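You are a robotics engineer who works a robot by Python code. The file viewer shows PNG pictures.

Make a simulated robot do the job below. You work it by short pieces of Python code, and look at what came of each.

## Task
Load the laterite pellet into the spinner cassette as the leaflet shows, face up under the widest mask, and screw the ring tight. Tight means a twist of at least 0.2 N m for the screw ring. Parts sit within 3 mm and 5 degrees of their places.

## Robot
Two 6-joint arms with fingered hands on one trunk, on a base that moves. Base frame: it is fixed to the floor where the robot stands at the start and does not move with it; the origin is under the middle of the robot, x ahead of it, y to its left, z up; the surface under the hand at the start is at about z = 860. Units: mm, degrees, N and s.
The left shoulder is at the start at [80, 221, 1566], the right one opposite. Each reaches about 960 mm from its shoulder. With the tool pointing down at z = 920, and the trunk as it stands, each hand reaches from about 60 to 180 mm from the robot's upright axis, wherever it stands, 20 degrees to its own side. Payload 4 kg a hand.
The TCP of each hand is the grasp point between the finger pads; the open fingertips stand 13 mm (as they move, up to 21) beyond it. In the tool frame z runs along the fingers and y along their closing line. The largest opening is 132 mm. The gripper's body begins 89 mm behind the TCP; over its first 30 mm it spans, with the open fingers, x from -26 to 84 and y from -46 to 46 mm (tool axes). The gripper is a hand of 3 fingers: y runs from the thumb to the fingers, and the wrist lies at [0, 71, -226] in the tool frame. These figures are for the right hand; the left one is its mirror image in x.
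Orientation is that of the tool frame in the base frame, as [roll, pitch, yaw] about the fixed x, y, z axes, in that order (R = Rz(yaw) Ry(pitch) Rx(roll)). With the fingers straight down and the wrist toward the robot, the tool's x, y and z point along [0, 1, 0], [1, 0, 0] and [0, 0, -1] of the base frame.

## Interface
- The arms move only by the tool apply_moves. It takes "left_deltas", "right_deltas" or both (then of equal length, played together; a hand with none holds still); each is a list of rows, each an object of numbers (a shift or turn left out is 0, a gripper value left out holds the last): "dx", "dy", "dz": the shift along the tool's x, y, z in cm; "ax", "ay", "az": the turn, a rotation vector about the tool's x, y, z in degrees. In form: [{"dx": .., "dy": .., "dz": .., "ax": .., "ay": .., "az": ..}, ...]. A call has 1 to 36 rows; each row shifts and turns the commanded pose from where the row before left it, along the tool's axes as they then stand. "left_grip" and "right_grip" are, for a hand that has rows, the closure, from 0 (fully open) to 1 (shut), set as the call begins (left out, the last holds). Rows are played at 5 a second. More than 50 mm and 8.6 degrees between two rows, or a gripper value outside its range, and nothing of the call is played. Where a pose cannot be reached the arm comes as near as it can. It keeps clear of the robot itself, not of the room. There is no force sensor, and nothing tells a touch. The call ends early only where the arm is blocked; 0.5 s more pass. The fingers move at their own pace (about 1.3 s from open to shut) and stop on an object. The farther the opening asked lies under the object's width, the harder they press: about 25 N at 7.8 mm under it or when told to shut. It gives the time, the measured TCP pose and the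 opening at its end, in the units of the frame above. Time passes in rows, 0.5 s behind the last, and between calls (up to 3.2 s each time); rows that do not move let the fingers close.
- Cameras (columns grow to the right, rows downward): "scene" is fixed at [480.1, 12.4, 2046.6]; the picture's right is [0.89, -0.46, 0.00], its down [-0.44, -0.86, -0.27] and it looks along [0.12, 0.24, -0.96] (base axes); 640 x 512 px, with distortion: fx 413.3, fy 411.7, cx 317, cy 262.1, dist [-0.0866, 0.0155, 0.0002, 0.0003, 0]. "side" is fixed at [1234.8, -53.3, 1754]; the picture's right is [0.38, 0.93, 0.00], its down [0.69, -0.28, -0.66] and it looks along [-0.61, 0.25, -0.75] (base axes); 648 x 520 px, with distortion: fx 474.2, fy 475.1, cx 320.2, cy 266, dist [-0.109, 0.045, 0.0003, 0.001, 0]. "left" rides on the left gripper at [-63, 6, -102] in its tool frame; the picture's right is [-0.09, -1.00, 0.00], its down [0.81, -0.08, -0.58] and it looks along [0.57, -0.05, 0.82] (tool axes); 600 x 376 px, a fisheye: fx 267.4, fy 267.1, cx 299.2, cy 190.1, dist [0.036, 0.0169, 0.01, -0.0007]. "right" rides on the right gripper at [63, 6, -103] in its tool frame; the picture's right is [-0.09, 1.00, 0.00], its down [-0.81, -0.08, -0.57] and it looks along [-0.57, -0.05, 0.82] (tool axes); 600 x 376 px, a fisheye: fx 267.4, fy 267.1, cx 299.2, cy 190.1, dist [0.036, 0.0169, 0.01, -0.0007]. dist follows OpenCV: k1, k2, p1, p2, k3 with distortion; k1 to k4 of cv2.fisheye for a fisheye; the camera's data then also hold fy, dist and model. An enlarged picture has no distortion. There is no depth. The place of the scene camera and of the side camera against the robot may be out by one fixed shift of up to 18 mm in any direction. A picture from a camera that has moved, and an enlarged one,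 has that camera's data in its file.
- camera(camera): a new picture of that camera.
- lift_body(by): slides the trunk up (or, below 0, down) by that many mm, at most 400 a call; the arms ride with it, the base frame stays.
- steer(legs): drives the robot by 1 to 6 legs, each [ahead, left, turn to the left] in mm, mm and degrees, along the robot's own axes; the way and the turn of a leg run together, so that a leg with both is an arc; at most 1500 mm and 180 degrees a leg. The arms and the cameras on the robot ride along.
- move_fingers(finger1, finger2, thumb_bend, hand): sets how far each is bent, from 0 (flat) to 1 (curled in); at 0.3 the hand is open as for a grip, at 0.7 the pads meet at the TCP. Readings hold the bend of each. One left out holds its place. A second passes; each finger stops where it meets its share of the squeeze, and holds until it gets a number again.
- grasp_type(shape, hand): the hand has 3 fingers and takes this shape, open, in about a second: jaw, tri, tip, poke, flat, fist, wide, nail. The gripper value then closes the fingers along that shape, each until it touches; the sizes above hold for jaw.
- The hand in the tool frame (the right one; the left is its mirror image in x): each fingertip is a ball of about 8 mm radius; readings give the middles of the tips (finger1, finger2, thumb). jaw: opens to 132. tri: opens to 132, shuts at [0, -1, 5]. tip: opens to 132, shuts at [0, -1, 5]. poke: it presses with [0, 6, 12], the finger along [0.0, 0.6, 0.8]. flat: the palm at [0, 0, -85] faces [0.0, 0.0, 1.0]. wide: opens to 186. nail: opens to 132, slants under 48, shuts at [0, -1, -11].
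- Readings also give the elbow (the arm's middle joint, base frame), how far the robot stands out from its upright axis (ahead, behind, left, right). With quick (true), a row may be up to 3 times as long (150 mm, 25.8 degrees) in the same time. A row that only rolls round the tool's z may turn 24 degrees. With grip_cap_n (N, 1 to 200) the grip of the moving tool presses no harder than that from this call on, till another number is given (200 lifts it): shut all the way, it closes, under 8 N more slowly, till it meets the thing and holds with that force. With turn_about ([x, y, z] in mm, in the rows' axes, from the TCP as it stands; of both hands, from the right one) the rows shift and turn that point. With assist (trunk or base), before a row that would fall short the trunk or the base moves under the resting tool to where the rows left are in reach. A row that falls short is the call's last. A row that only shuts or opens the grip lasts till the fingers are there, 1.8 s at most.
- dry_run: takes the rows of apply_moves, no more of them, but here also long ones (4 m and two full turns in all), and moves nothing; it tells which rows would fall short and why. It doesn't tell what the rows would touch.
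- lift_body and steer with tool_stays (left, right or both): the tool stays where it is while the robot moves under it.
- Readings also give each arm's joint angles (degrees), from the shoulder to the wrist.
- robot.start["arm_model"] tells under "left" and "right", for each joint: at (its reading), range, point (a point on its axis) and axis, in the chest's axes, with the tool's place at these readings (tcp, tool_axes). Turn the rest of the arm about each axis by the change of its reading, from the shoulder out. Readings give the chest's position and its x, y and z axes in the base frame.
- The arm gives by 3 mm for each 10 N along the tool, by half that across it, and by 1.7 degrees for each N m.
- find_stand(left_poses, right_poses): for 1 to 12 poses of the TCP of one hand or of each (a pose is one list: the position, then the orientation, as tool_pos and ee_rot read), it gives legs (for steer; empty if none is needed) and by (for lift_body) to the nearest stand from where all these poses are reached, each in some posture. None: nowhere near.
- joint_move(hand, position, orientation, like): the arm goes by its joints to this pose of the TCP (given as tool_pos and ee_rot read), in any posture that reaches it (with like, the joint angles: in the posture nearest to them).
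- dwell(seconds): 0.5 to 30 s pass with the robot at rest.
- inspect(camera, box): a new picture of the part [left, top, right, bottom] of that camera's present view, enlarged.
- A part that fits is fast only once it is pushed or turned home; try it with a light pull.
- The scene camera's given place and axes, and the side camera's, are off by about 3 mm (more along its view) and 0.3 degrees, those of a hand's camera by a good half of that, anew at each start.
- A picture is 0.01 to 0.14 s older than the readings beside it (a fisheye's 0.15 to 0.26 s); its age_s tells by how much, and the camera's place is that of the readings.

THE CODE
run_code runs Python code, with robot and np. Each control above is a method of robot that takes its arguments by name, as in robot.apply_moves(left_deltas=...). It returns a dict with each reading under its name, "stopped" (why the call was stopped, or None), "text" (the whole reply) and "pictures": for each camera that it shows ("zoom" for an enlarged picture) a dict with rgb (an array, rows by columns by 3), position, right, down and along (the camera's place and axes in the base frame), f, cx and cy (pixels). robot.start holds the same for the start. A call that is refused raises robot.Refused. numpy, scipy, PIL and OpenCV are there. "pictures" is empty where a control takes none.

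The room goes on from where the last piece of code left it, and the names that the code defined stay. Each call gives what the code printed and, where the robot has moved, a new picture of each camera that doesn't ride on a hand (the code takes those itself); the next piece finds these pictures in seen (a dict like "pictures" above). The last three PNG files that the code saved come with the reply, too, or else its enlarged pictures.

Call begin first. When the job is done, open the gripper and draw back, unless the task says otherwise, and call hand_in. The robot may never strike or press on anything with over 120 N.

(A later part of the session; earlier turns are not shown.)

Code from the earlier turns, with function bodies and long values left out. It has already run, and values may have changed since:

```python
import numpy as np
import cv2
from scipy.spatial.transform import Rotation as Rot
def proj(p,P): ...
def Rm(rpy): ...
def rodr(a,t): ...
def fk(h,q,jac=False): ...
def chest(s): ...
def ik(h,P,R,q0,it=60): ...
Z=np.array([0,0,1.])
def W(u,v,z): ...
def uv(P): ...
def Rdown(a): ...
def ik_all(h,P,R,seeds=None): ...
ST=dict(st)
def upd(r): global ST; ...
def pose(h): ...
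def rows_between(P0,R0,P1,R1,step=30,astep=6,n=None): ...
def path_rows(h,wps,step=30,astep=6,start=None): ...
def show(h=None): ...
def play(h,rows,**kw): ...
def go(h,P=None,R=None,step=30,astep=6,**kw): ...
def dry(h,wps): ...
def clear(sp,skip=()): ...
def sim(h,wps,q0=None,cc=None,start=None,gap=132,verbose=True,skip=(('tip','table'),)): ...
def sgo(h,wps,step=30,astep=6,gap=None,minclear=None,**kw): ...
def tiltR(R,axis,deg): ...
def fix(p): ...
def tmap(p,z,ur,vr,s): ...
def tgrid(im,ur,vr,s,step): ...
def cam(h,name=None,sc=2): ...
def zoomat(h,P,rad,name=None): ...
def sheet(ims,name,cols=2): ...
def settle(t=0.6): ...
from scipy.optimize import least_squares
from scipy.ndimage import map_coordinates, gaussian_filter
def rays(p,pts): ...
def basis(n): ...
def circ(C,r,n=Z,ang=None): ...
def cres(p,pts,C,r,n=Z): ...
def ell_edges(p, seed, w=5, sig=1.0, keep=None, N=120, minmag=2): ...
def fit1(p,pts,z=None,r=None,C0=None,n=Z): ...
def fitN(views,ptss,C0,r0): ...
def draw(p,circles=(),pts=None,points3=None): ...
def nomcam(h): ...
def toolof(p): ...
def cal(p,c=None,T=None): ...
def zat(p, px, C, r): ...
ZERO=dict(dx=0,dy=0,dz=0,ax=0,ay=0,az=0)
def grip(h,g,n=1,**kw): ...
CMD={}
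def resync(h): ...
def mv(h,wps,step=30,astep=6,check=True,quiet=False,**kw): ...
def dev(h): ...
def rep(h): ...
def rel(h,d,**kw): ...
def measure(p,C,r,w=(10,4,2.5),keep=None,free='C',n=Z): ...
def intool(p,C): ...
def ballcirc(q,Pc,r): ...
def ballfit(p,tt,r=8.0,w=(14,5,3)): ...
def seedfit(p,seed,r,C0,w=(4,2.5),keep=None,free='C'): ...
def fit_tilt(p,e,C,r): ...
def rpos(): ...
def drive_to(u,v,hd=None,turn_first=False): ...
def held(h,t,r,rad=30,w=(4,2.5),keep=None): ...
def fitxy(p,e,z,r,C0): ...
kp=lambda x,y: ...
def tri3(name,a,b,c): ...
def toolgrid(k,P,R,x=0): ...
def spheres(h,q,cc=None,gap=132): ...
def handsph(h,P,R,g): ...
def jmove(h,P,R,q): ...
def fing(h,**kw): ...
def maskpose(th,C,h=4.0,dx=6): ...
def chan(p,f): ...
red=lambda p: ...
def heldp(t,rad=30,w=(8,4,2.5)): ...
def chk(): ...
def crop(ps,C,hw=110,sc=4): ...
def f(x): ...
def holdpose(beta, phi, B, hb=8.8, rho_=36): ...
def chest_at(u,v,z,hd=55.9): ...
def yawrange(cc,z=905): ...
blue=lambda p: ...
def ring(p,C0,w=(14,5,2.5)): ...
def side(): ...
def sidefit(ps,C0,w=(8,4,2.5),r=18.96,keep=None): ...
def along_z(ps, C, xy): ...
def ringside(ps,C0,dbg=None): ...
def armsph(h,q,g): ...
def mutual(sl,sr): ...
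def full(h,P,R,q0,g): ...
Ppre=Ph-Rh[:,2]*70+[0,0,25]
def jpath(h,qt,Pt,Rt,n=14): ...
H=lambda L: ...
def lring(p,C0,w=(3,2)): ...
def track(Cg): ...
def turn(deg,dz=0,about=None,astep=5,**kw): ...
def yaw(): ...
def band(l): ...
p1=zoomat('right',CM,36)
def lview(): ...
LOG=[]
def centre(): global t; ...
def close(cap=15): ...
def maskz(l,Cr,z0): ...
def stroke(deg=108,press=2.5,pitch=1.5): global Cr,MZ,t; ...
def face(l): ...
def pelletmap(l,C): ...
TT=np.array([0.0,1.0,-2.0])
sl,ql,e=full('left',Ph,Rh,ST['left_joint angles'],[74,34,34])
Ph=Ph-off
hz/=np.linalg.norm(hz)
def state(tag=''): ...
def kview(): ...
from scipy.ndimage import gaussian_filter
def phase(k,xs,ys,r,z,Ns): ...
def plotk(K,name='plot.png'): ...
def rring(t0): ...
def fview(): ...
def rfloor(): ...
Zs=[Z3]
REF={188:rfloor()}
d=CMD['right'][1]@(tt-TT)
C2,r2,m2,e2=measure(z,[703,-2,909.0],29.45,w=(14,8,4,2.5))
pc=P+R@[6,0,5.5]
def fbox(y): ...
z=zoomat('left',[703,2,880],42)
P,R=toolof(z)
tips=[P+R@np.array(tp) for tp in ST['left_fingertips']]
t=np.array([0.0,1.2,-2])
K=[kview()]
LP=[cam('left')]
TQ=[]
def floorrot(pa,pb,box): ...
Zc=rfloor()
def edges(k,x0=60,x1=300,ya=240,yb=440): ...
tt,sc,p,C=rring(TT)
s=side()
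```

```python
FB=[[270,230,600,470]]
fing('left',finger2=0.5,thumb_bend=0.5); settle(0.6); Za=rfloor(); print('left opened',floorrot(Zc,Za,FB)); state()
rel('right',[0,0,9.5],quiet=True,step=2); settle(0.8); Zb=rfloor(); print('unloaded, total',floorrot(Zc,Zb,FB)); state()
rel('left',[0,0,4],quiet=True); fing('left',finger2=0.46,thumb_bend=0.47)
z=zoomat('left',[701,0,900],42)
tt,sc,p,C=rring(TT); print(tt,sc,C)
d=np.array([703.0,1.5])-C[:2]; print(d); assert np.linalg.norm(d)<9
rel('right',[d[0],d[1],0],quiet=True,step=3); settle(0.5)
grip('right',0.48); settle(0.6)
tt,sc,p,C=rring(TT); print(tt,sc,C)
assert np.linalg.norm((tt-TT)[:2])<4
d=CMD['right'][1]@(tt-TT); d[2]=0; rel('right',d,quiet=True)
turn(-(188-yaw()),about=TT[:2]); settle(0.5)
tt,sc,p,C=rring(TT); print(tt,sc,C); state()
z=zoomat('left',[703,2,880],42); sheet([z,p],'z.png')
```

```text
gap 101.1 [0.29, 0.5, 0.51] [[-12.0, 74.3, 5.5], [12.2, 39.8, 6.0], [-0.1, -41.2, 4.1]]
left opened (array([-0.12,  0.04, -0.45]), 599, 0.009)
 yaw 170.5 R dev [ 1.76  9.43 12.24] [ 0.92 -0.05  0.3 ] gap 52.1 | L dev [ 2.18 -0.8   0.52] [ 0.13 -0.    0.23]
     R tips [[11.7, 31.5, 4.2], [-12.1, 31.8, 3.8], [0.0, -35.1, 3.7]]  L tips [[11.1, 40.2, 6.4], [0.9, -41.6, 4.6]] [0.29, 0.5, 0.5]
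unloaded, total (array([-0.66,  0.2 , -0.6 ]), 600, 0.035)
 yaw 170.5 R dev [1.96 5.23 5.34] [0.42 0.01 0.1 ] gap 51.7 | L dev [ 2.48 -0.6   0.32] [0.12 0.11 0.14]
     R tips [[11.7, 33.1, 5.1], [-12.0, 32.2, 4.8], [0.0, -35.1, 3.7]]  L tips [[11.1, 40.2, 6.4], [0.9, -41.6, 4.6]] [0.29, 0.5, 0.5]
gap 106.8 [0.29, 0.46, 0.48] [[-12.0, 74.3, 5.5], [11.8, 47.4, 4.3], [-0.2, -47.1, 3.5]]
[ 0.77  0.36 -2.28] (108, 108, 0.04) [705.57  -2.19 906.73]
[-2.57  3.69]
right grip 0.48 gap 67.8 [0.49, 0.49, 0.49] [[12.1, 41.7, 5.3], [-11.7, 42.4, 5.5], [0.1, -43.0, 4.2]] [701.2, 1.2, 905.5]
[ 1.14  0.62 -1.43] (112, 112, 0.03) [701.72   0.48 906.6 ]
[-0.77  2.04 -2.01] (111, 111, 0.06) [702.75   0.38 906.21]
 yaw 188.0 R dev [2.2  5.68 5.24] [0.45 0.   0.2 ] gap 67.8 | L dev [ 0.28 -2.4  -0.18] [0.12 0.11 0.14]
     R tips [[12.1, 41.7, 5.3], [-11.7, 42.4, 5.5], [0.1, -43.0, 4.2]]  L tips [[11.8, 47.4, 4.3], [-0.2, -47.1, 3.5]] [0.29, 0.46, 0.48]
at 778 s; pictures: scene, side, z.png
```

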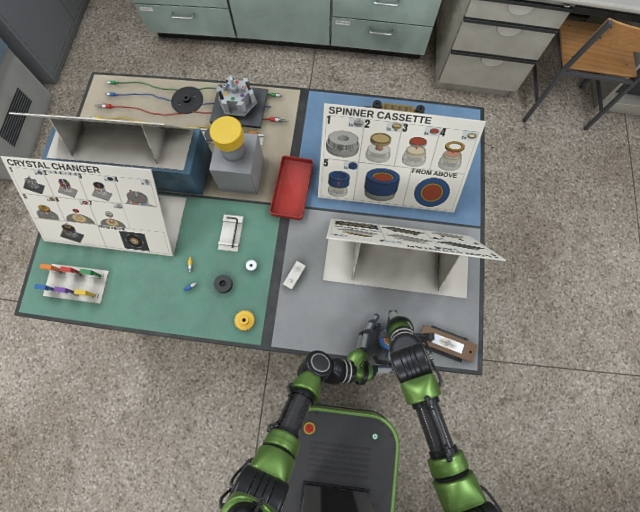

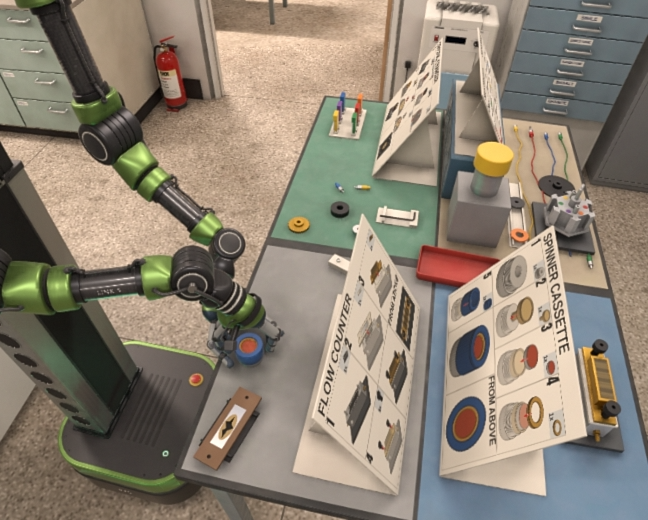

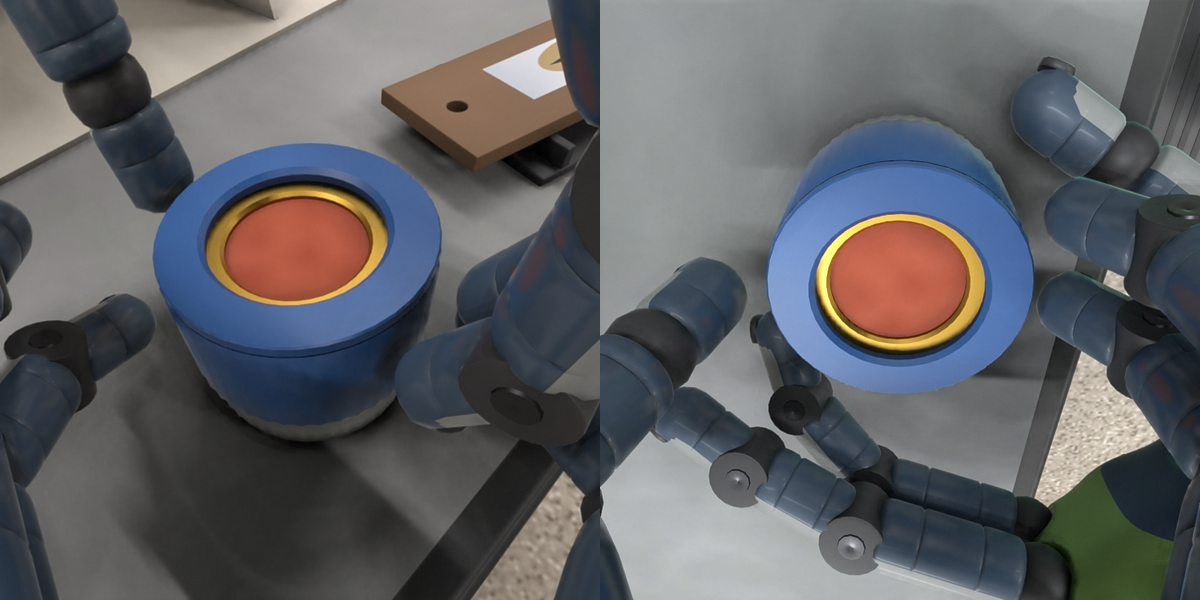

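```python
d=CMD['right'][1]@(tt-TT); d[2]=0; rel('right',d*0.8,quiet=True); settle(0.5)
close(45); state('closed'); tt,sc,p,C=rring(TT); print(tt,sc,C)
rel('right',[0,0,-13],quiet=True,step=2); settle(0.6); state('pressed'); tt,sc,p,C=rring(TT); print(tt,sc,C)
t=np.r_[tt[:2]*0.5+TT[:2]*0.5,-2]
pf=fix(robot.camera(camera='left')['pictures']['left']); c=proj(pf,[702.5-27,0.5-6,876])[0]; BOX=[int(c[0]-55),int(c[1]-40),int(c[0]+45),int(c[1]+23)]; print(BOX)
print(floorrot(REF[188],rfloor(),fbox(188)))
K=[kview()]; TQ=[]
for i in range(5):
    turn(2.5,about=t[:2]); settle(0.6); y=round(yaw(),1); Zc=rfloor(); fr=floorrot(REF[y],Zc,fbox(y)); TQ.append(fr[0][2]/1.7)
    print('yaw',y,'floor',fr,'twist %.2f'%TQ[-1],'R',dev('right')); K.append(kview())
    if TQ[-1]>0.55 and fr[2]<0.2: break
tt,sc,p,C=rring(TT); print(tt,sc,C)
edges.__defaults__=(130,350,240,460); o=plotk(K)
sheet([k['rgb'][60:480] for k in (K[0],K[2],K[-2],K[-1])],'k.png',cols=2)
```

```text
closed yaw 188.0 R dev [1.22 5.35 5.54] [0.27 0.09 0.1 ] gap 51.6 | L dev [ 0.28 -2.4  -0.18] [0.12 0.11 0.14]
     R tips [[12.2, 34.4, 4.6], [-11.5, 33.6, 5.3], [0.1, -33.4, 3.2]]  L tips [[11.8, 47.4, 4.3], [-0.2, -47.1, 3.5]] [0.29, 0.46, 0.48]
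[ 0.26  1.62 -2.22] (108, 108, 0.07) [701.81  -0.46 906.68]
pressed yaw 188.0 R dev [ 1.62  6.35 15.64] [ 0.4  -0.09  0.2 ] gap 52.7 | L dev [-1.12 -2.4   1.02] [ 0.21 -0.02  0.22]
     R tips [[12.2, 35.7, 4.1], [-11.5, 33.6, 5.3], [0.4, -32.8, 2.7]]  L tips [[11.8, 47.4, 4.3], [-0.2, -47.1, 3.5]] [0.29, 0.46, 0.48]
[ 0.36  2.56 -4.2 ] (105, 105, 0.06) [701.97  -0.44 906.23]
[245, 189, 345, 252]
(array([ 0.18, -0.29,  0.27]), 592, 0.015)
yaw 185.5 floor (array([ 0.28, -0.37,  0.16]), 600, 0.016) twist 0.10 R (array([ 1.55,  6.58, 15.54]), array([ 0.49, -0.15,  0.6 ]))
yaw 183.0 floor (array([ 0.32, -0.46,  0.51]), 600, 0.016) twist 0.30 R (array([ 2.18,  7.41, 15.64]), array([ 0.53, -0.09,  0.9 ]))
yaw 180.5 floor (array([ 0.19, -0.37,  0.94]), 600, 0.018) twist 0.55 R (array([ 2.41,  7.75, 15.64]), array([ 0.56, -0.25,  1.  ]))
[ 0.25  2.55 -4.43] (110, 110, 0.07) [702.45   1.67 905.36]
at 787 s; pictures: scene, side, plot.png, k.png
```

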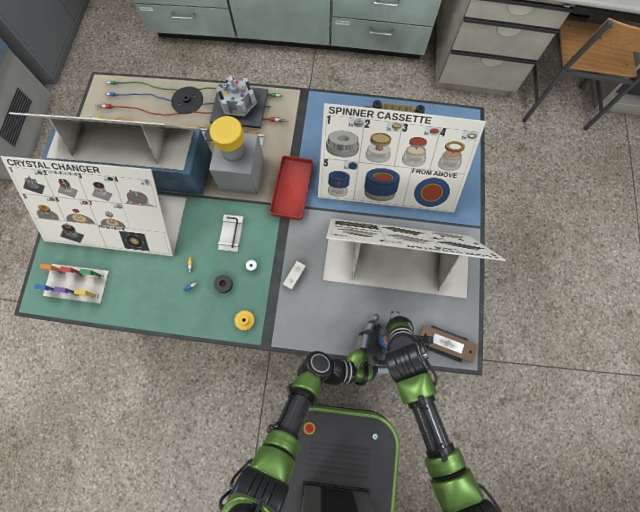

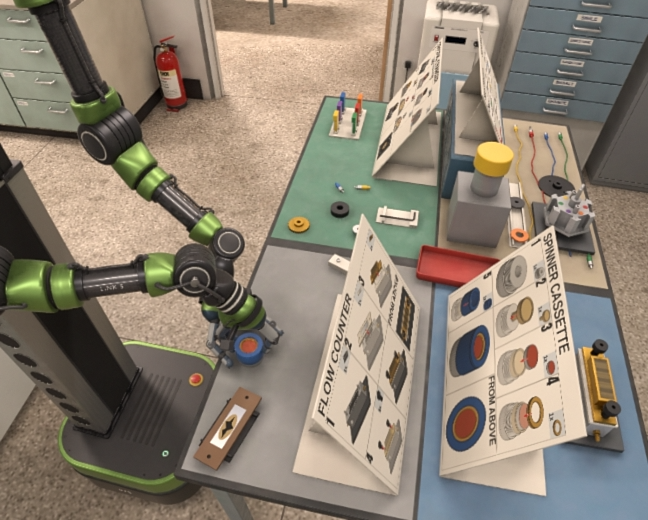

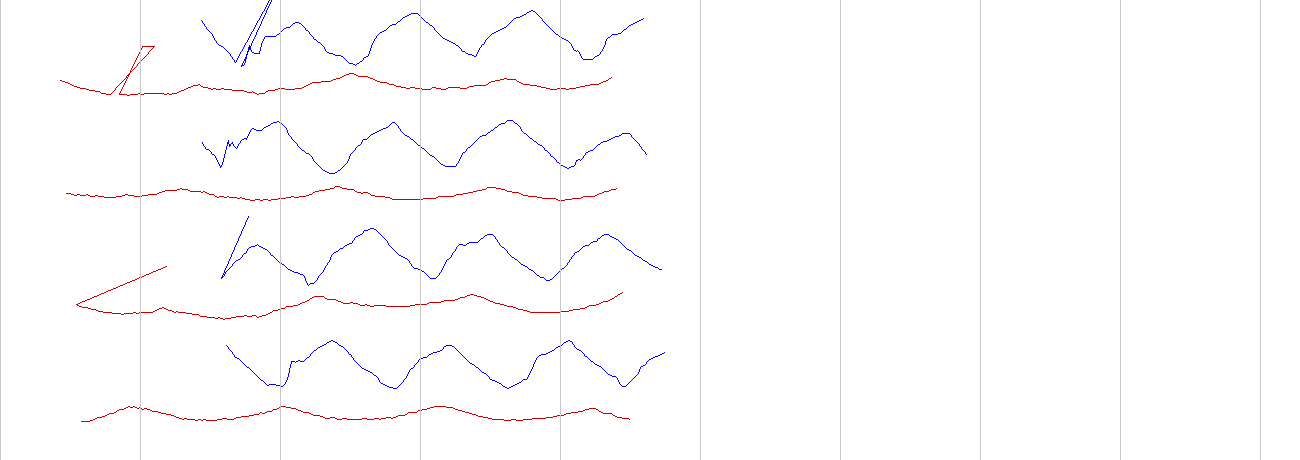

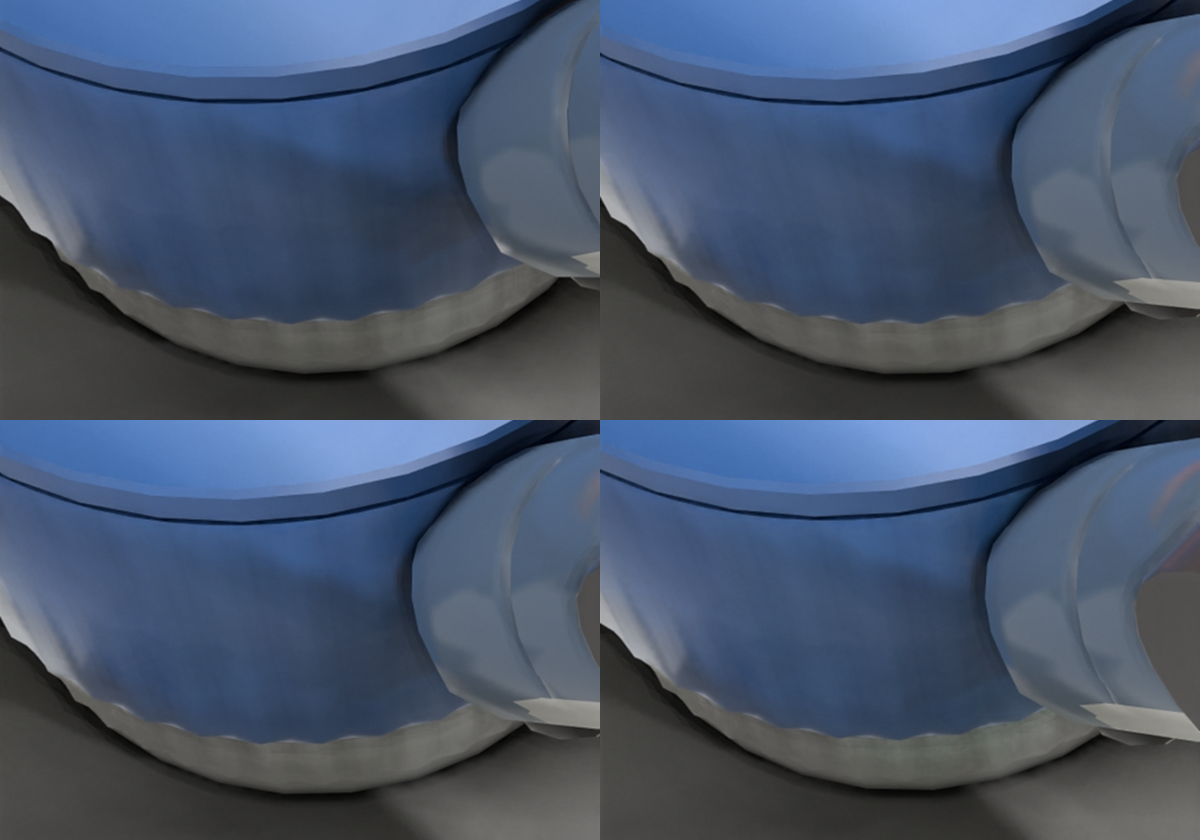

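```python
for i in range(3):
    turn(2.5,about=t[:2]); settle(0.6); y=round(yaw(),1); Zc=rfloor(); fr=floorrot(REF[y],Zc,fbox(y)); TQ.append(fr[0][2]/1.7)
    print('yaw',y,'floor',fr,'twist %.2f'%TQ[-1],'R',dev('right')); K.append(kview())
tt,sc,p,C=rring(TT); print(tt,sc,C)
rel('right',[0,0,11],quiet=True,step=2); settle(0.8); Zb=rfloor(); print('unloaded',floorrot(Zc,Zb,FB)); state(); K.append(kview())
grip('right',0.48); settle(0.6); Zd=rfloor(); print('opened',floorrot(Zc,Zd,FB)); state(); K.append(kview())
edges.__defaults__=(140,320,240,460); o=plotk(K)
sheet([k['rgb'][60:480] for k in (K[0],K[-3],K[-2],K[-1])],'k.png',cols=2)
```

```text
yaw 178.0 floor (array([ 0.16, -0.28,  0.45]), 600, 0.02) twist 0.26 R (array([ 2.14,  7.79, 15.54]), array([0.5 , 0.01, 0.8 ]))
yaw 175.5 floor (array([ 0.37, -0.31,  0.53]), 600, 0.019) twist 0.31 R (array([ 2.27,  7.93, 15.54]), array([0.7 , 0.08, 0.9 ]))
yaw 173.0 floor (array([ 0.39, -0.2 ,  0.48]), 600, 0.023) twist 0.28 R (array([ 1.61,  8.97, 16.44]), array([0.56, 0.04, 0.8 ]))
[ 0.27  2.41 -4.55] (110, 110, 0.06) [702.     2.17 906.91]
unloaded (array([-0.37,  0.11, -0.59]), 599, 0.026)
 yaw 173.0 R dev [0.21 5.47 5.24] [0.41 0.31 0.3 ] gap 52.9 | L dev [ 0.08 -1.5  -0.28] [0.12 0.11 0.14]
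     R tips [[12.2, 35.7, 4.1], [-12.1, 34.0, 5.7], [0.4, -32.8, 2.7]]  L tips [[11.8, 47.4, 4.3], [-0.2, -47.1, 3.5]] [0.29, 0.46, 0.48]
right grip 0.48 gap 68.0 [0.5, 0.49, 0.49] [[11.9, 41.7, 4.9], [-11.4, 42.4, 5.1], [-0.6, -42.8, 4.5]] [702.1, 0.7, 903.1]
opened (array([-0.33,  0.07, -0.58]), 599, 0.028)
 yaw 173.0 R dev [0.81 5.07 5.34] [0.48 0.24 0.3 ] gap 67.8 | L dev [ 0.08 -1.5  -0.38] [0.12 0.11 0.14]
     R tips [[11.9, 41.7, 4.9], [-11.4, 42.4, 5.1], [-0.6, -42.8, 4.5]]  L tips [[11.8, 47.4, 4.3], [-0.2, -47.1, 3.5]] [0.29, 0.46, 0.48]
at 795 s; pictures: scene, side, plot.png, k.png
```

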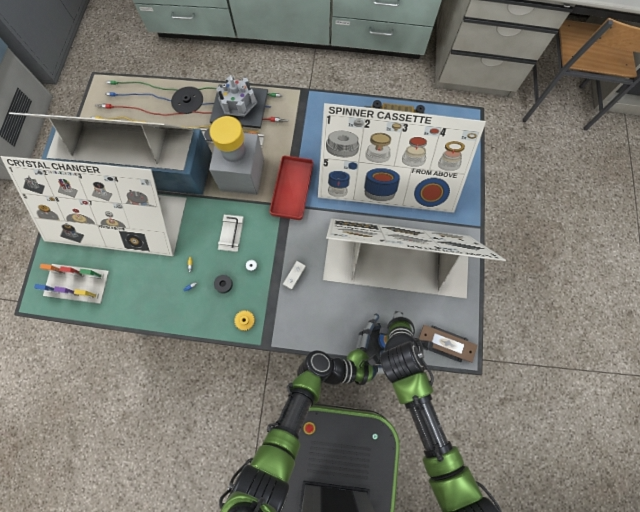

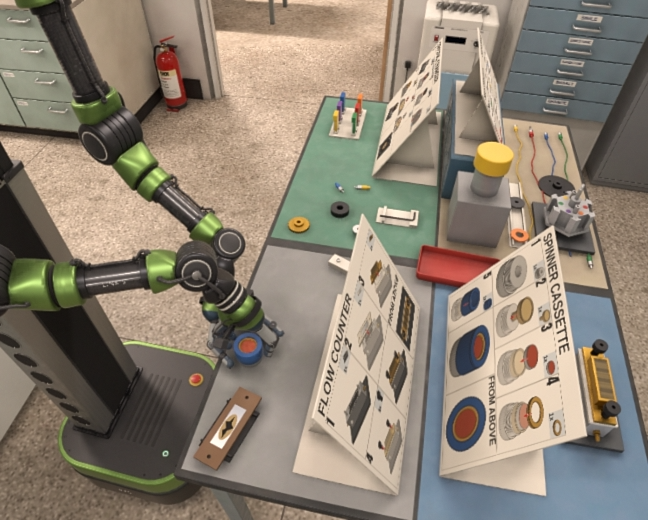

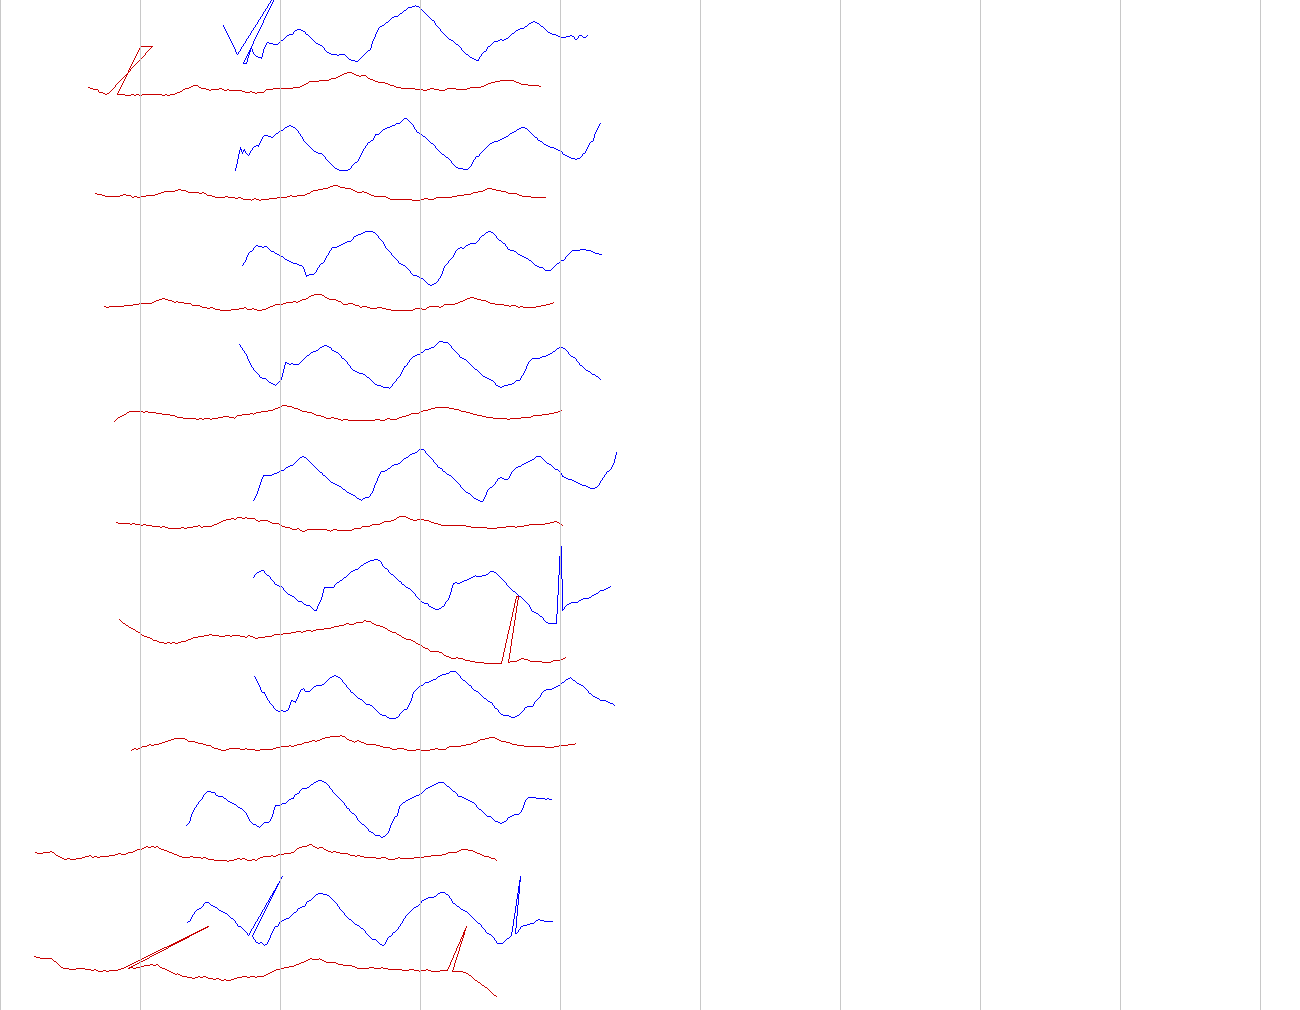

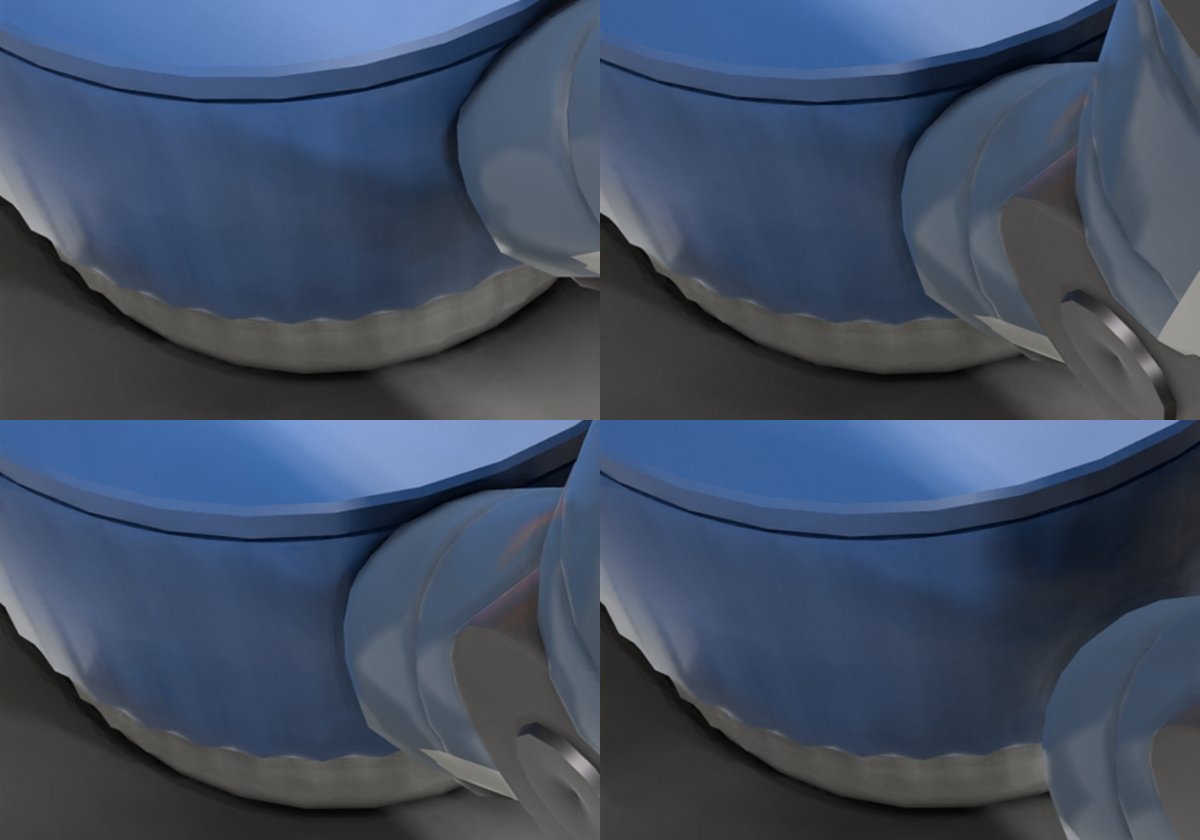

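```python
def face(p,C,r=14.5,N=145):
    q=cal(p); g=np.linspace(-r,r,N); X,Y=np.meshgrid(g,-g)
    px=proj(q,np.stack([C[0]+X.ravel(),C[1]+Y.ravel(),np.full(N*N,C[2])],1))
    a=np.log(p['rgb'].astype(float).sum(2)+1); v=map_coordinates(gaussian_filter(a,1),[px[:,1],px[:,0]],order=1).reshape(N,N)
    m=(X**2+Y**2)<(r-1.5)**2
    A=np.stack([X**i*Y**j for i in range(3) for j in range(3-i)],-1); c=np.linalg.lstsq(A[m],v[m],rcond=None)[0]
    return gaussian_filter(np.where(m,v-A@c,0),2.0)
def pelletC(p,C0):
    # centre of the red face on a level plane
    a=p['rgb'].astype(float); m=((a[...,0]>1.55*a[...,1])&(a[...,0]>1.7*a[...,2])&(a[...,0]>70)).astype(np.uint8)
    n,lab,st,ce=cv2.connectedComponentsWithStats(m); c0=proj(cal(p),C0)[0]
    k=min([i for i in range(1,n) if st[i,4]>1500],key=lambda i:np.linalg.norm(ce[i]-c0))
    ct=max(cv2.findContours((lab==k).astype(np.uint8),cv2.RETR_EXTERNAL,cv2.CHAIN_APPROX_NONE)[0],key=len)[:,0].astype(float)
    q=cal(p); s=least_squares(lambda x:cres(q,ct,np.r_[x[:2],C0[2]],x[2]),np.r_[C0[:2],16],loss='cauchy',f_scale=0.3)
    return np.r_[s.x[:2],C0[2]],s.x[2]
Fs=[]
for l_ in LOG:
    Cc,r_=pelletC(l_,np.array([702,1,903.])); Fs.append(face(l_,Cc))
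tt,sc,p,C=rring(TT); Cc,r_=pelletC(p,C-[0,0,6]); print(Cc,r_); Fs.append(face(p,Cc))
def angle(a,b):
    best=[]
    for th in range(0,360,2):
        M=cv2.getRotationMatrix2D((72,72),th,1); ar=cv2.warpAffine(a,M,(145,145)); best.append(np.sum(ar*b)/np.sqrt(np.sum(ar*ar)*np.sum(b*b)))
    k=int(np.argmax(best)); return (k*2+180)%360-180,round(best[k],2)
print([angle(Fs[0],f) for f in Fs]); print([angle(Fs[i],Fs[-1]) for i in range(len(Fs))])
sheet([np.repeat(np.clip(128+cv2.resize(f,(290,290))*4000,0,255).astype(np.uint8)[...,None],3,2) for f in Fs],'z.png',cols=4)
```

```text
[701.55   0.04 900.7 ] 15.995013704183442
[(0, np.float64(1.0)), (-2, np.float64(0.96)), (-8, np.float64(0.78)), (-10, np.float64(0.64)), (-128, np.float64(0.51)), (-134, np.float64(0.5)), (-136, np.float64(0.46)), (-136, np.float64(0.43)), (-138, np.float64(0.35)), (-132, np.float64(0.34)), (-154, np.float64(0.31)), (126, np.float64(0.33))]
[(126, np.float64(0.33)), (124, np.float64(0.3)), (84, np.float64(0.45)), (88, np.float64(0.54)), (92, np.float64(0.63)), (100, np.float64(0.7)), (102, np.float64(0.79)), (104, np.float64(0.85)), (106, np.float64(0.9)), (-180, np.float64(0.83)), (-78, np.float64(0.69)), (0, np.float64(1.0))]
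at 795 s; pictures: z.png
```

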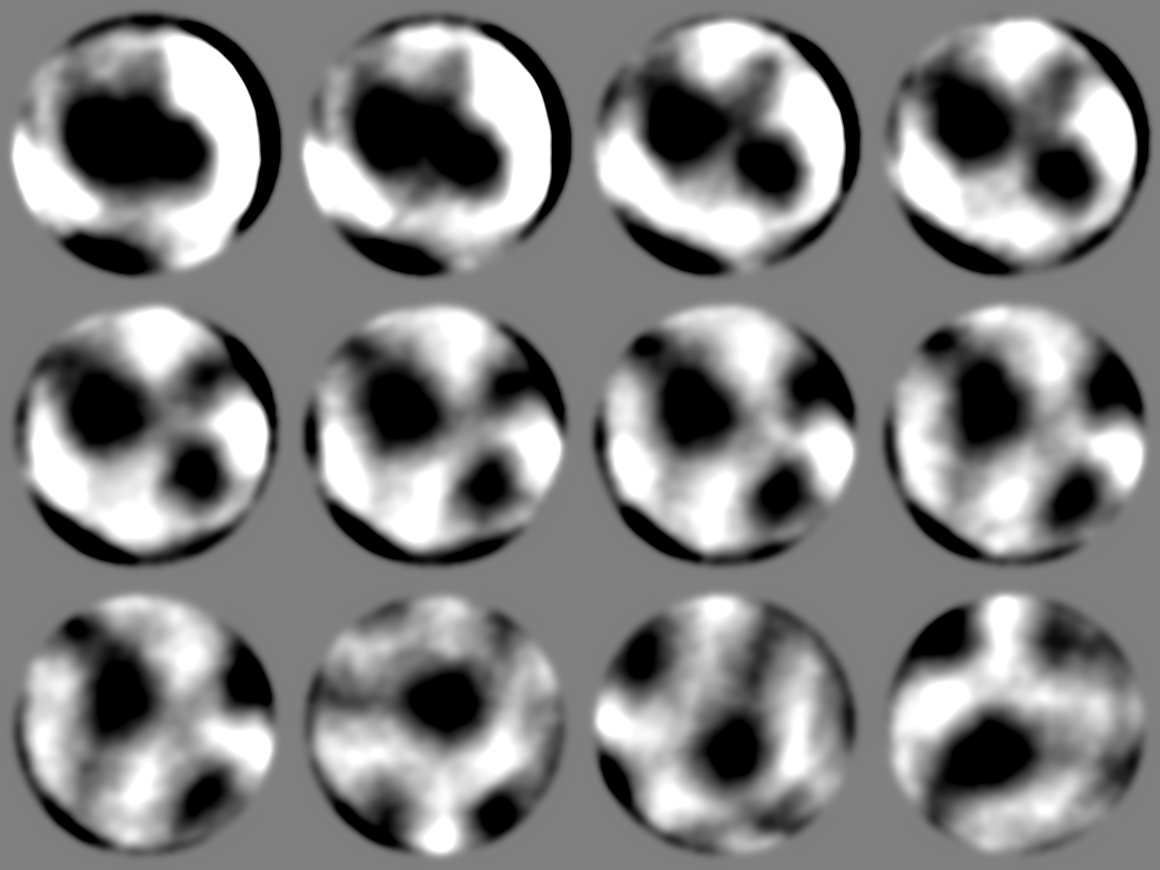

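```python
print(Ppre,Ph,CMD['left'][0])
for nm in ['p0','p1','l1','l2','ps','ps2','pa','pb','pc','ph','pq','n1','n2','n3','m1','f1','f2','f3','f4']:
    v=globals().get(nm)
    if isinstance(v,dict) and 'rgb' in v: print(nm,np.round(v['position']),v.get('hand'),v['rgb'].shape)
Pl,Rl=CMD['left']
wl=[(Pl+[0,0,3],Rl),(Pl-hz*70+[0,0,3],Rl),(Pl-hz*130+[0,0,40],Rl)]
print(sim('left',wl,start=CMD['left'],gap=ST['left_finger_gap'],verbose=True))
P0,R0=CMD['right']
for dy in (40,15,-30,-60,-85):
    print(yaw()+dy); sim('right',[(P0,tiltR(R0,Z,dy*k/6)) for k in range(1,7)][-1:],start=CMD['right'],gap=68,verbose=True)
sheet([cv2.resize(globals()[nm]['rgb'],(300,300)) for nm in ['p0','p1','l1','l2','ps','ps2','n1','n2','n3','f1','f2','f3']],'z.png',cols=4)
```

```text
[635.84 -18.93 928.67] [699.42   0.   878.88] [699.42   0.   882.38]
p0 [ 653.  -44. 1008.] right (600, 600, 3)
p1 [ 653.  -44. 1008.] right (600, 600, 3)
l1 [584. -31. 994.] left (600, 600, 3)
l2 [631. -22. 978.] left (600, 600, 3)
ps [1236.  -58. 1738.] None (520, 648, 3)
ps2 [1236.  -58. 1738.] None (520, 648, 3)
pa [ 707.  -55. 1007.] right (600, 600, 3)
pb [ 700.  -11. 1032.] right (600, 600, 3)
ph [ 707.  -55. 1007.] right (600, 600, 3)
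pq [ 702.   65. 1018.] right (600, 600, 3)
n1 [ 499.  935. 1079.] left (600, 600, 3)
n2 [ 497.  928. 1034.] left (600, 600, 3)
n3 [ 514.  976. 1030.] left (600, 600, 3)
m1 [ 566.  844. 1122.] right (600, 600, 3)
f1 [ 658. 1060. 1182.] left (600, 600, 3)
f2 [ 599.  848. 1184.] left (600, 600, 3)
f3 [ 676.  778. 1173.] left (600, 600, 3)
f4 [ 628.  887. 1173.] left (600, 600, 3)
 q [-15.7    1.22  56.63  79.6  -63.   -19.25] err 0.0 clear (12, 'tmid', 'table')
 q [ -8.31  -8.18  66.56  76.05 -69.24 -20.12] err 0.0 clear (18, 'dip', 'table')
 q [  1.25 -18.29  82.46  70.56 -78.93 -16.89] err 0.0 clear (36, 'dip', 'table')
(np.True_, array([  1.25, -18.29,   0.  ,  82.46,  70.56, -78.93, -16.89]))
213.0
 q [ -19.34   -0.81   86.94   11.62  -47.63 -172.  ] err 100.9 clear (35, 'dip', 'table')
188.0
 q [ -24.31   -1.66   86.88  -14.38  -47.42 -157.4 ] err 0.0 clear (35, 'dip', 'table')
143.0
 q [ -30.34    4.05   80.39  -38.8   -71.49 -104.07] err 0.0 clear (35, 'dip', 'table')
113.0
 q [-30.96  10.02  72.92 -39.53 -89.87 -79.31] err 0.0 clear (35, 'dip', 'table')
88.0
 q [ -29.63   15.06   66.08  -34.06 -102.62  -59.39] err 0.0 clear (35, 'dip', 'table')
at 795 s; pictures: z.png
```

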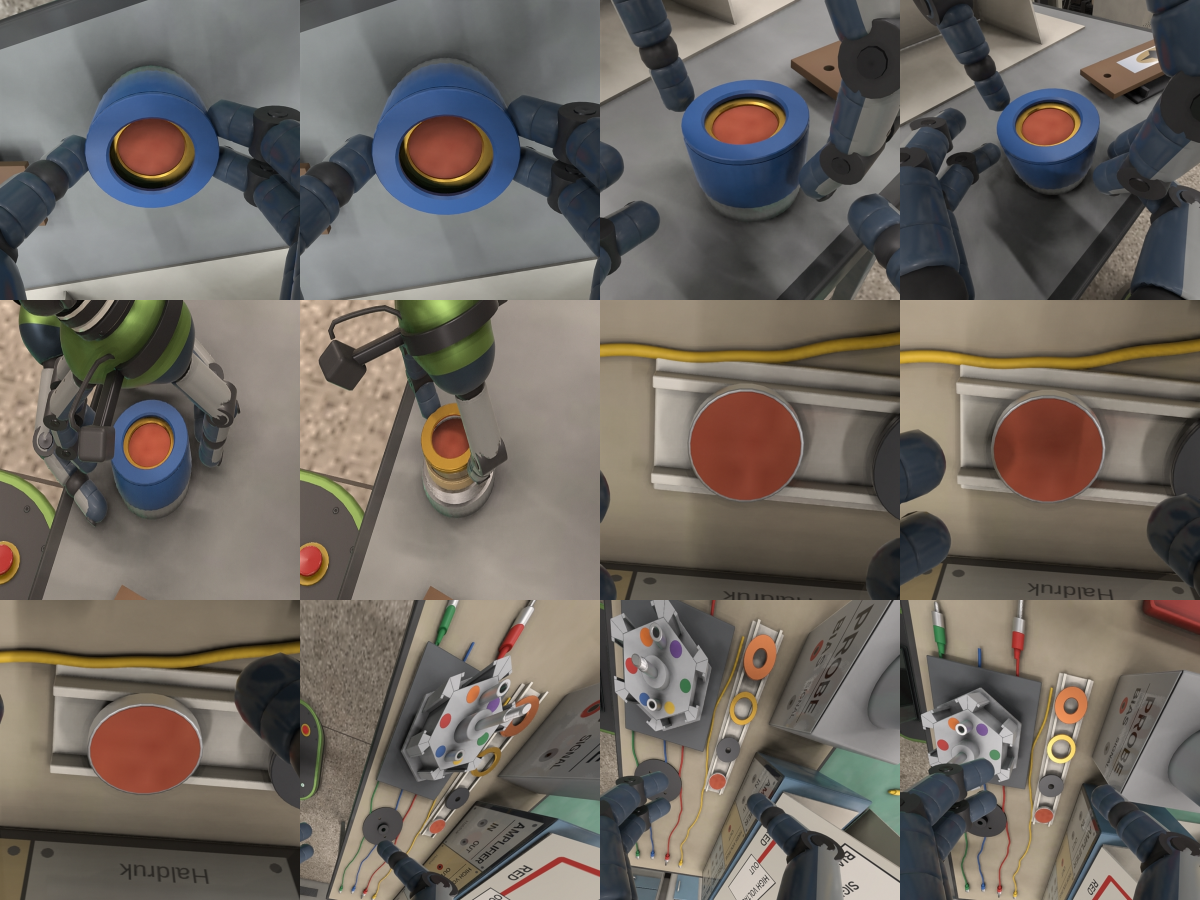

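```python
for nm,zz in (('p1',906.),('p0',906.),('l2',906.)):
    v=globals()[nm]; Cc,r_=pelletC(v,np.array([702,1,zz])); print(nm,Cc,r_,angle(face(v,Cc,r=13)[:], face(p,pelletC(p,C-[0,0,6])[0],r=13)))
tt,sc,p,C=rring(TT); print(tt,sc,C)
d=CMD['right'][1]@(tt-TT); print(d); assert np.linalg.norm(d)<5; rel('right',d,quiet=True)
turn(-(188-yaw()),about=TT[:2]); settle(0.5)
mv('left',wl,step=15); settle(0.5)
tt,sc,p,C=rring(TT); print(tt,sc,C)
pl=cam('left','l.png')
Pr=pose('right')[0]; ql=np.array(ST['left_joint angles']); qr=np.array(ST['right_joint angles'])
sl,_,_=full('left',*pose('left'),ql,106)
for dy in range(0,-109,-12):
    sr,qr,e=full('right',Pr,tiltR(CMD['right'][1],Z,dy),qr,68); print(188+dy,mutual(sl,sr),round(e,1))
```

```text
p1 [699.47  -3.06 906.  ] 15.148819848345001 (-148, np.float64(0.63))
p0 [699.48  -2.99 906.  ] 15.119111112399155 (-148, np.float64(0.63))
l2 [700.95   1.03 906.  ] 15.104038462652715 (-78, np.float64(0.68))
[ 0.23  1.85 -4.21] (112, 112, 0.05) [701.48  -0.43 906.7 ]
[-0.39 -0.79  2.21]
 q [-15.69   1.21  56.64  79.6  -63.   -19.25] err 0.0 clear (12, 'tmid', 'table')
 q [ -8.31  -8.18  66.57  76.06 -69.24 -20.13] err 0.0 clear (18, 'dip', 'table')
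 q [  1.25 -18.3   82.46  70.56 -78.93 -16.9 ] err 0.0 clear (36, 'dip', 'table')
left cmd [572.26 -27.03 922.38] dev [ 1.04 -1.37  0.02] [0.12 0.11 0.14] gap 106.9 q [0.0, -18.9, 0.0, 83.2, 71.0, -77.6, -16.6] t 799.9
[ 0.03  1.17 -1.64] (118, 118, 0.07) [701.27  -1.26 905.47]
Traceback (most recent call last):
  File "code134", line 10, in <module>
    sl,_,_=full('left',*pose('left'),ql,106)
           ~~~~^^^^^^^^^^^^^^^^^^^^^^^^^^^^^
  File "code80", line 13, in full
    return spheres(h,q,gap=60)[:12]+handsph(h,P,R,g),q,e
                                    ~~~~~~~^^^^^^^^^
  File "code43", line 16, in handsph
    for x,gi in ((12*sx,g[0]),(-12*sx,g[1])):
                        ~^^^
TypeError: 'int' object is not subscriptable
at 800 s; pictures: scene, side, l.png
```

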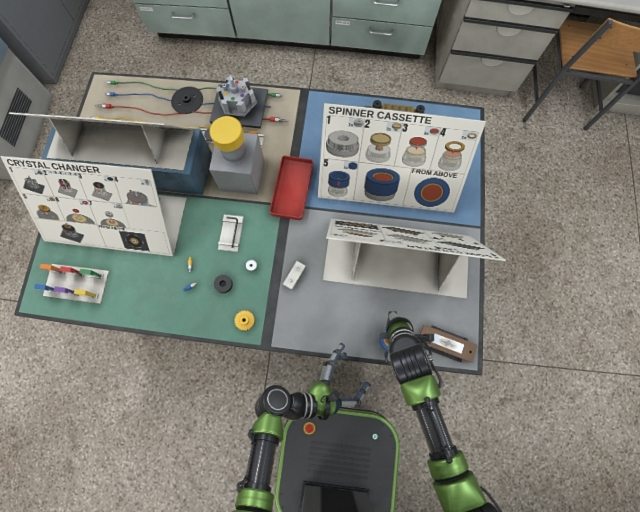

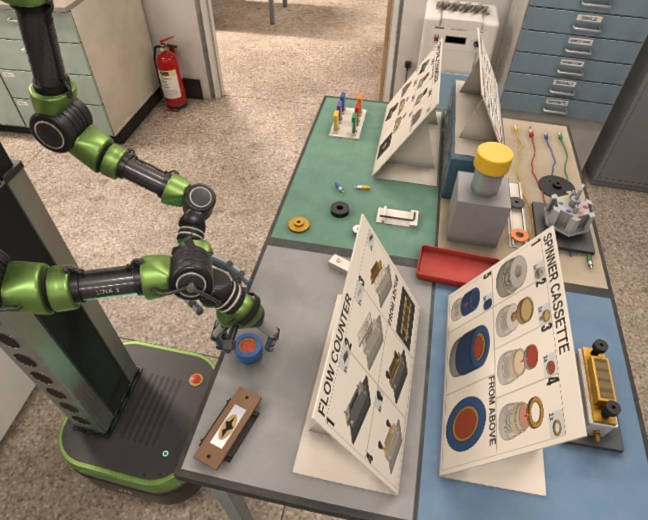

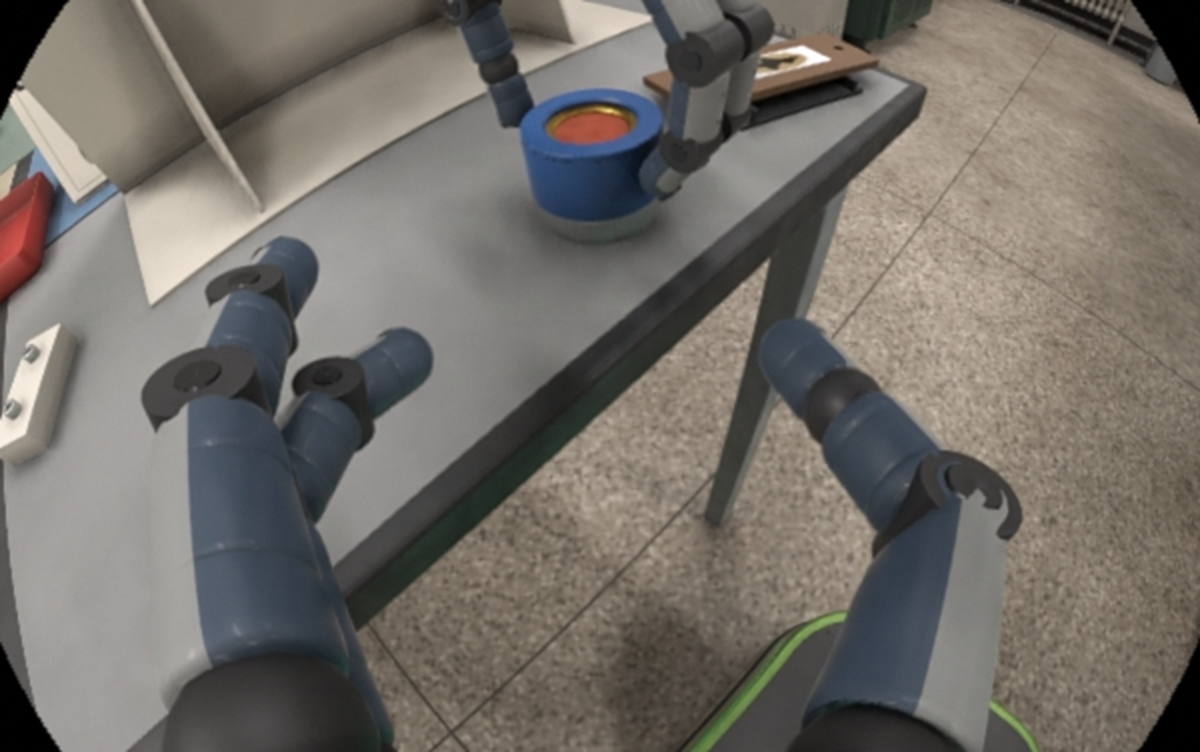

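```python
sl,_,_=full('left',*pose('left'),ql,[74,47,47]); qr=np.array(ST['right_joint angles'])
for dy in range(0,-109,-12):
    sr,qr,e=full('right',Pr,tiltR(CMD['right'][1],Z,dy),qr,[42,42,43]); print(188+dy,mutual(sl,sr),round(e,1))
now=face(p,pelletC(p,C-[0,0,6])[0],r=12); out=[now]
def pelletZ(v,C0):
    best=None
    for zz in np.arange(C0[2]-8,C0[2]+8,0.5):
        Cc,r_=pelletC(v,np.r_[C0[:2],zz])
        if best is None or abs(r_-16)<best[0]: best=(abs(r_-16),Cc)
    return best[1]
for v in (p1,LOG[0],LOG[2],LOG[4],LOG[6],LOG[8],LOG[9]):
    Cc=pelletZ(v,np.array([702,1,904.])); f=face(v,Cc,r=12); out.append(f); print(Cc,angle(f,now))
sheet([np.repeat(np.clip(128+cv2.resize(f,(290,290))*4000,0,255).astype(np.uint8)[...,None],3,2) for f in out],'z.png',cols=4)
```

```text
188 (70, 'tip', 'knuck') 0.0
176 (65, 'tip', 'dip') 0.0
164 (64, 'tip', 'knuck') 0.0
152 (65, 'tip', 'knuck') 0.0
140 (63, 'tip', 'knuck') 0.0
128 (60, 'tip', 'knuck') 0.0
116 (58, 'tip', 'knuck') 0.0
104 (59, 'tip', 'knuck') 0.0
92 (58, 'tip', 'knuck') 0.0
80 (61, 'tip', 'knuck') 0.0
[702.15  -0.71 900.  ] (64, np.float64(0.51))
[709.72  -0.1  898.  ] (66, np.float64(0.49))
[709.16   0.35 897.5 ] (80, np.float64(0.75))
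[714.     1.38 896.  ] (88, np.float64(0.5))
[711.92   3.48 896.  ] (100, np.float64(0.75))
[708.08   2.18 899.5 ] (106, np.float64(0.87))
[707.57   0.51 899.5 ] (-180, np.float64(0.86))
at 800 s; pictures: z.png
```

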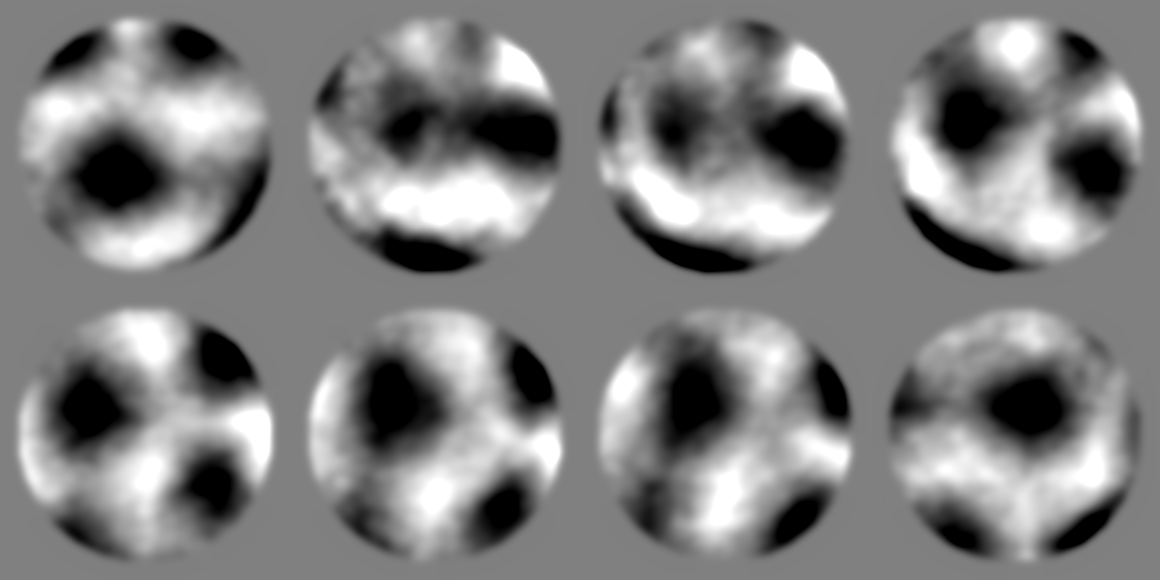

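```python
close(50); state('closed'); tt,sc,p,C=rring(TT); print(tt,sc,C); Pf0=face(p,pelletC(p,C-[0,0,6])[0],r=12); y0=yaw()
rel('right',[0,0,-16.5],quiet=True,step=2); settle(0.6); state('pressed'); tt,sc,p,C=rring(TT-[0,0,2]); print(tt,sc,C)
t=np.r_[tt[:2]*0.5+TT[:2]*0.5,-2]
for i in range(4):
    turn(5,about=t[:2],astep=2); settle(0.6); y=round(yaw(),1); Zc=rfloor(); fr=floorrot(REF[y],Zc,fbox(y))
    print('yaw',y,'floor',fr,'twist %.2f'%(fr[0][2]/1.7),'R',dev('right'))
    if fr[0][2]/1.7>0.65 and fr[2]<0.2: break
tt,sc,p,C=rring(tt); print(tt,sc,C); up=16.5-(-2-tt[2])
rel('right',[0,0,up],quiet=True,step=2); settle(0.8); Zb=rfloor(); print('unloaded',floorrot(Zc,Zb,FB)); state()
tt,sc,p,C=rring(tt); print(tt,sc,C); Pf1=face(p,pelletC(p,C-[0,0,6])[0],r=12); print('hand turned',y0-yaw(),'pellet turned',angle(Pf0,Pf1))
z=zoomat('left',[702,1,885],42); sheet([z,p],'z.png')
```

```text
closed yaw 188.0 R dev [0.72 5.42 4.13] [ 0.58  0.05 -0.  ] gap 52.5 | L dev [ 1.04 -1.67  0.32] [0.12 0.11 0.14]
     R tips [[11.6, 33.9, 5.3], [-11.8, 34.8, 4.9], [0.5, -34.3, 2.9]]  L tips [[11.8, 47.4, 4.3], [-0.2, -47.1, 3.5]] [0.29, 0.46, 0.48]
[-0.02  1.74 -2.55] (96, 96, 0.1) [701.09  -1.51 906.08]
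pressed yaw 188.0 R dev [ 2.22  7.12 17.53] [ 0.81 -0.18 -0.1 ] gap 52.9 | L dev [ 1.24 -4.97  0.32] [ 0.21 -0.02  0.22]
     R tips [[12.2, 35.5, 4.6], [-11.8, 34.8, 4.9], [0.3, -33.5, 2.9]]  L tips [[11.8, 47.4, 4.3], [-0.2, -47.1, 3.5]] [0.29, 0.46, 0.48]
[-0.01  2.64 -5.82] (120, 120, 0.07) [701.5   -0.63 906.42]
yaw 183.0 floor (array([ 0.45, -0.25,  0.55]), 600, 0.043) twist 0.32 R (array([ 1.88,  5.69, 15.03]), array([0.65, 0.31, 0.8 ]))
yaw 178.0 floor (array([ 0.13, -0.32,  0.42]), 600, 0.045) twist 0.24 R (array([ 1.95,  5.68, 14.93]), array([0.5 , 0.01, 0.8 ]))
yaw 173.0 floor (array([ 0.46, -0.29,  0.45]), 600, 0.054) twist 0.27 R (array([ 2.12,  6.08, 14.83]), array([0.77, 0.12, 0.7 ]))
yaw 168.0 floor (array([ 0.46, -0.23,  0.41]), 599, 0.058) twist 0.24 R (array([ 1.71,  6.79, 15.33]), array([0.78, 0.2 , 0.7 ]))
[-0.24  2.4  -8.63] (109, 109, 0.07) [700.97   0.12 906.15]
unloaded (array([-0.29,  0.09, -0.5 ]), 600, 0.022)
 yaw 168.0 R dev [2.11 6.09 5.85] [0.5 0.2 0.1] gap 52.4 | L dev [ 1.94 -2.27  0.22] [0.12 0.11 0.14]
     R tips [[11.5, 33.9, 4.5], [-12.4, 33.0, 4.9], [0.3, -33.5, 2.9]]  L tips [[11.8, 47.4, 4.3], [-0.2, -47.1, 3.5]] [0.29, 0.46, 0.48]
[-0.23  2.06 -7.39] (112, 112, 0.07) [701.72   0.01 906.53]
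hand turned 20.0 pellet turned (-14, np.float64(0.9))
at 814 s; pictures: scene, side, z.png
```

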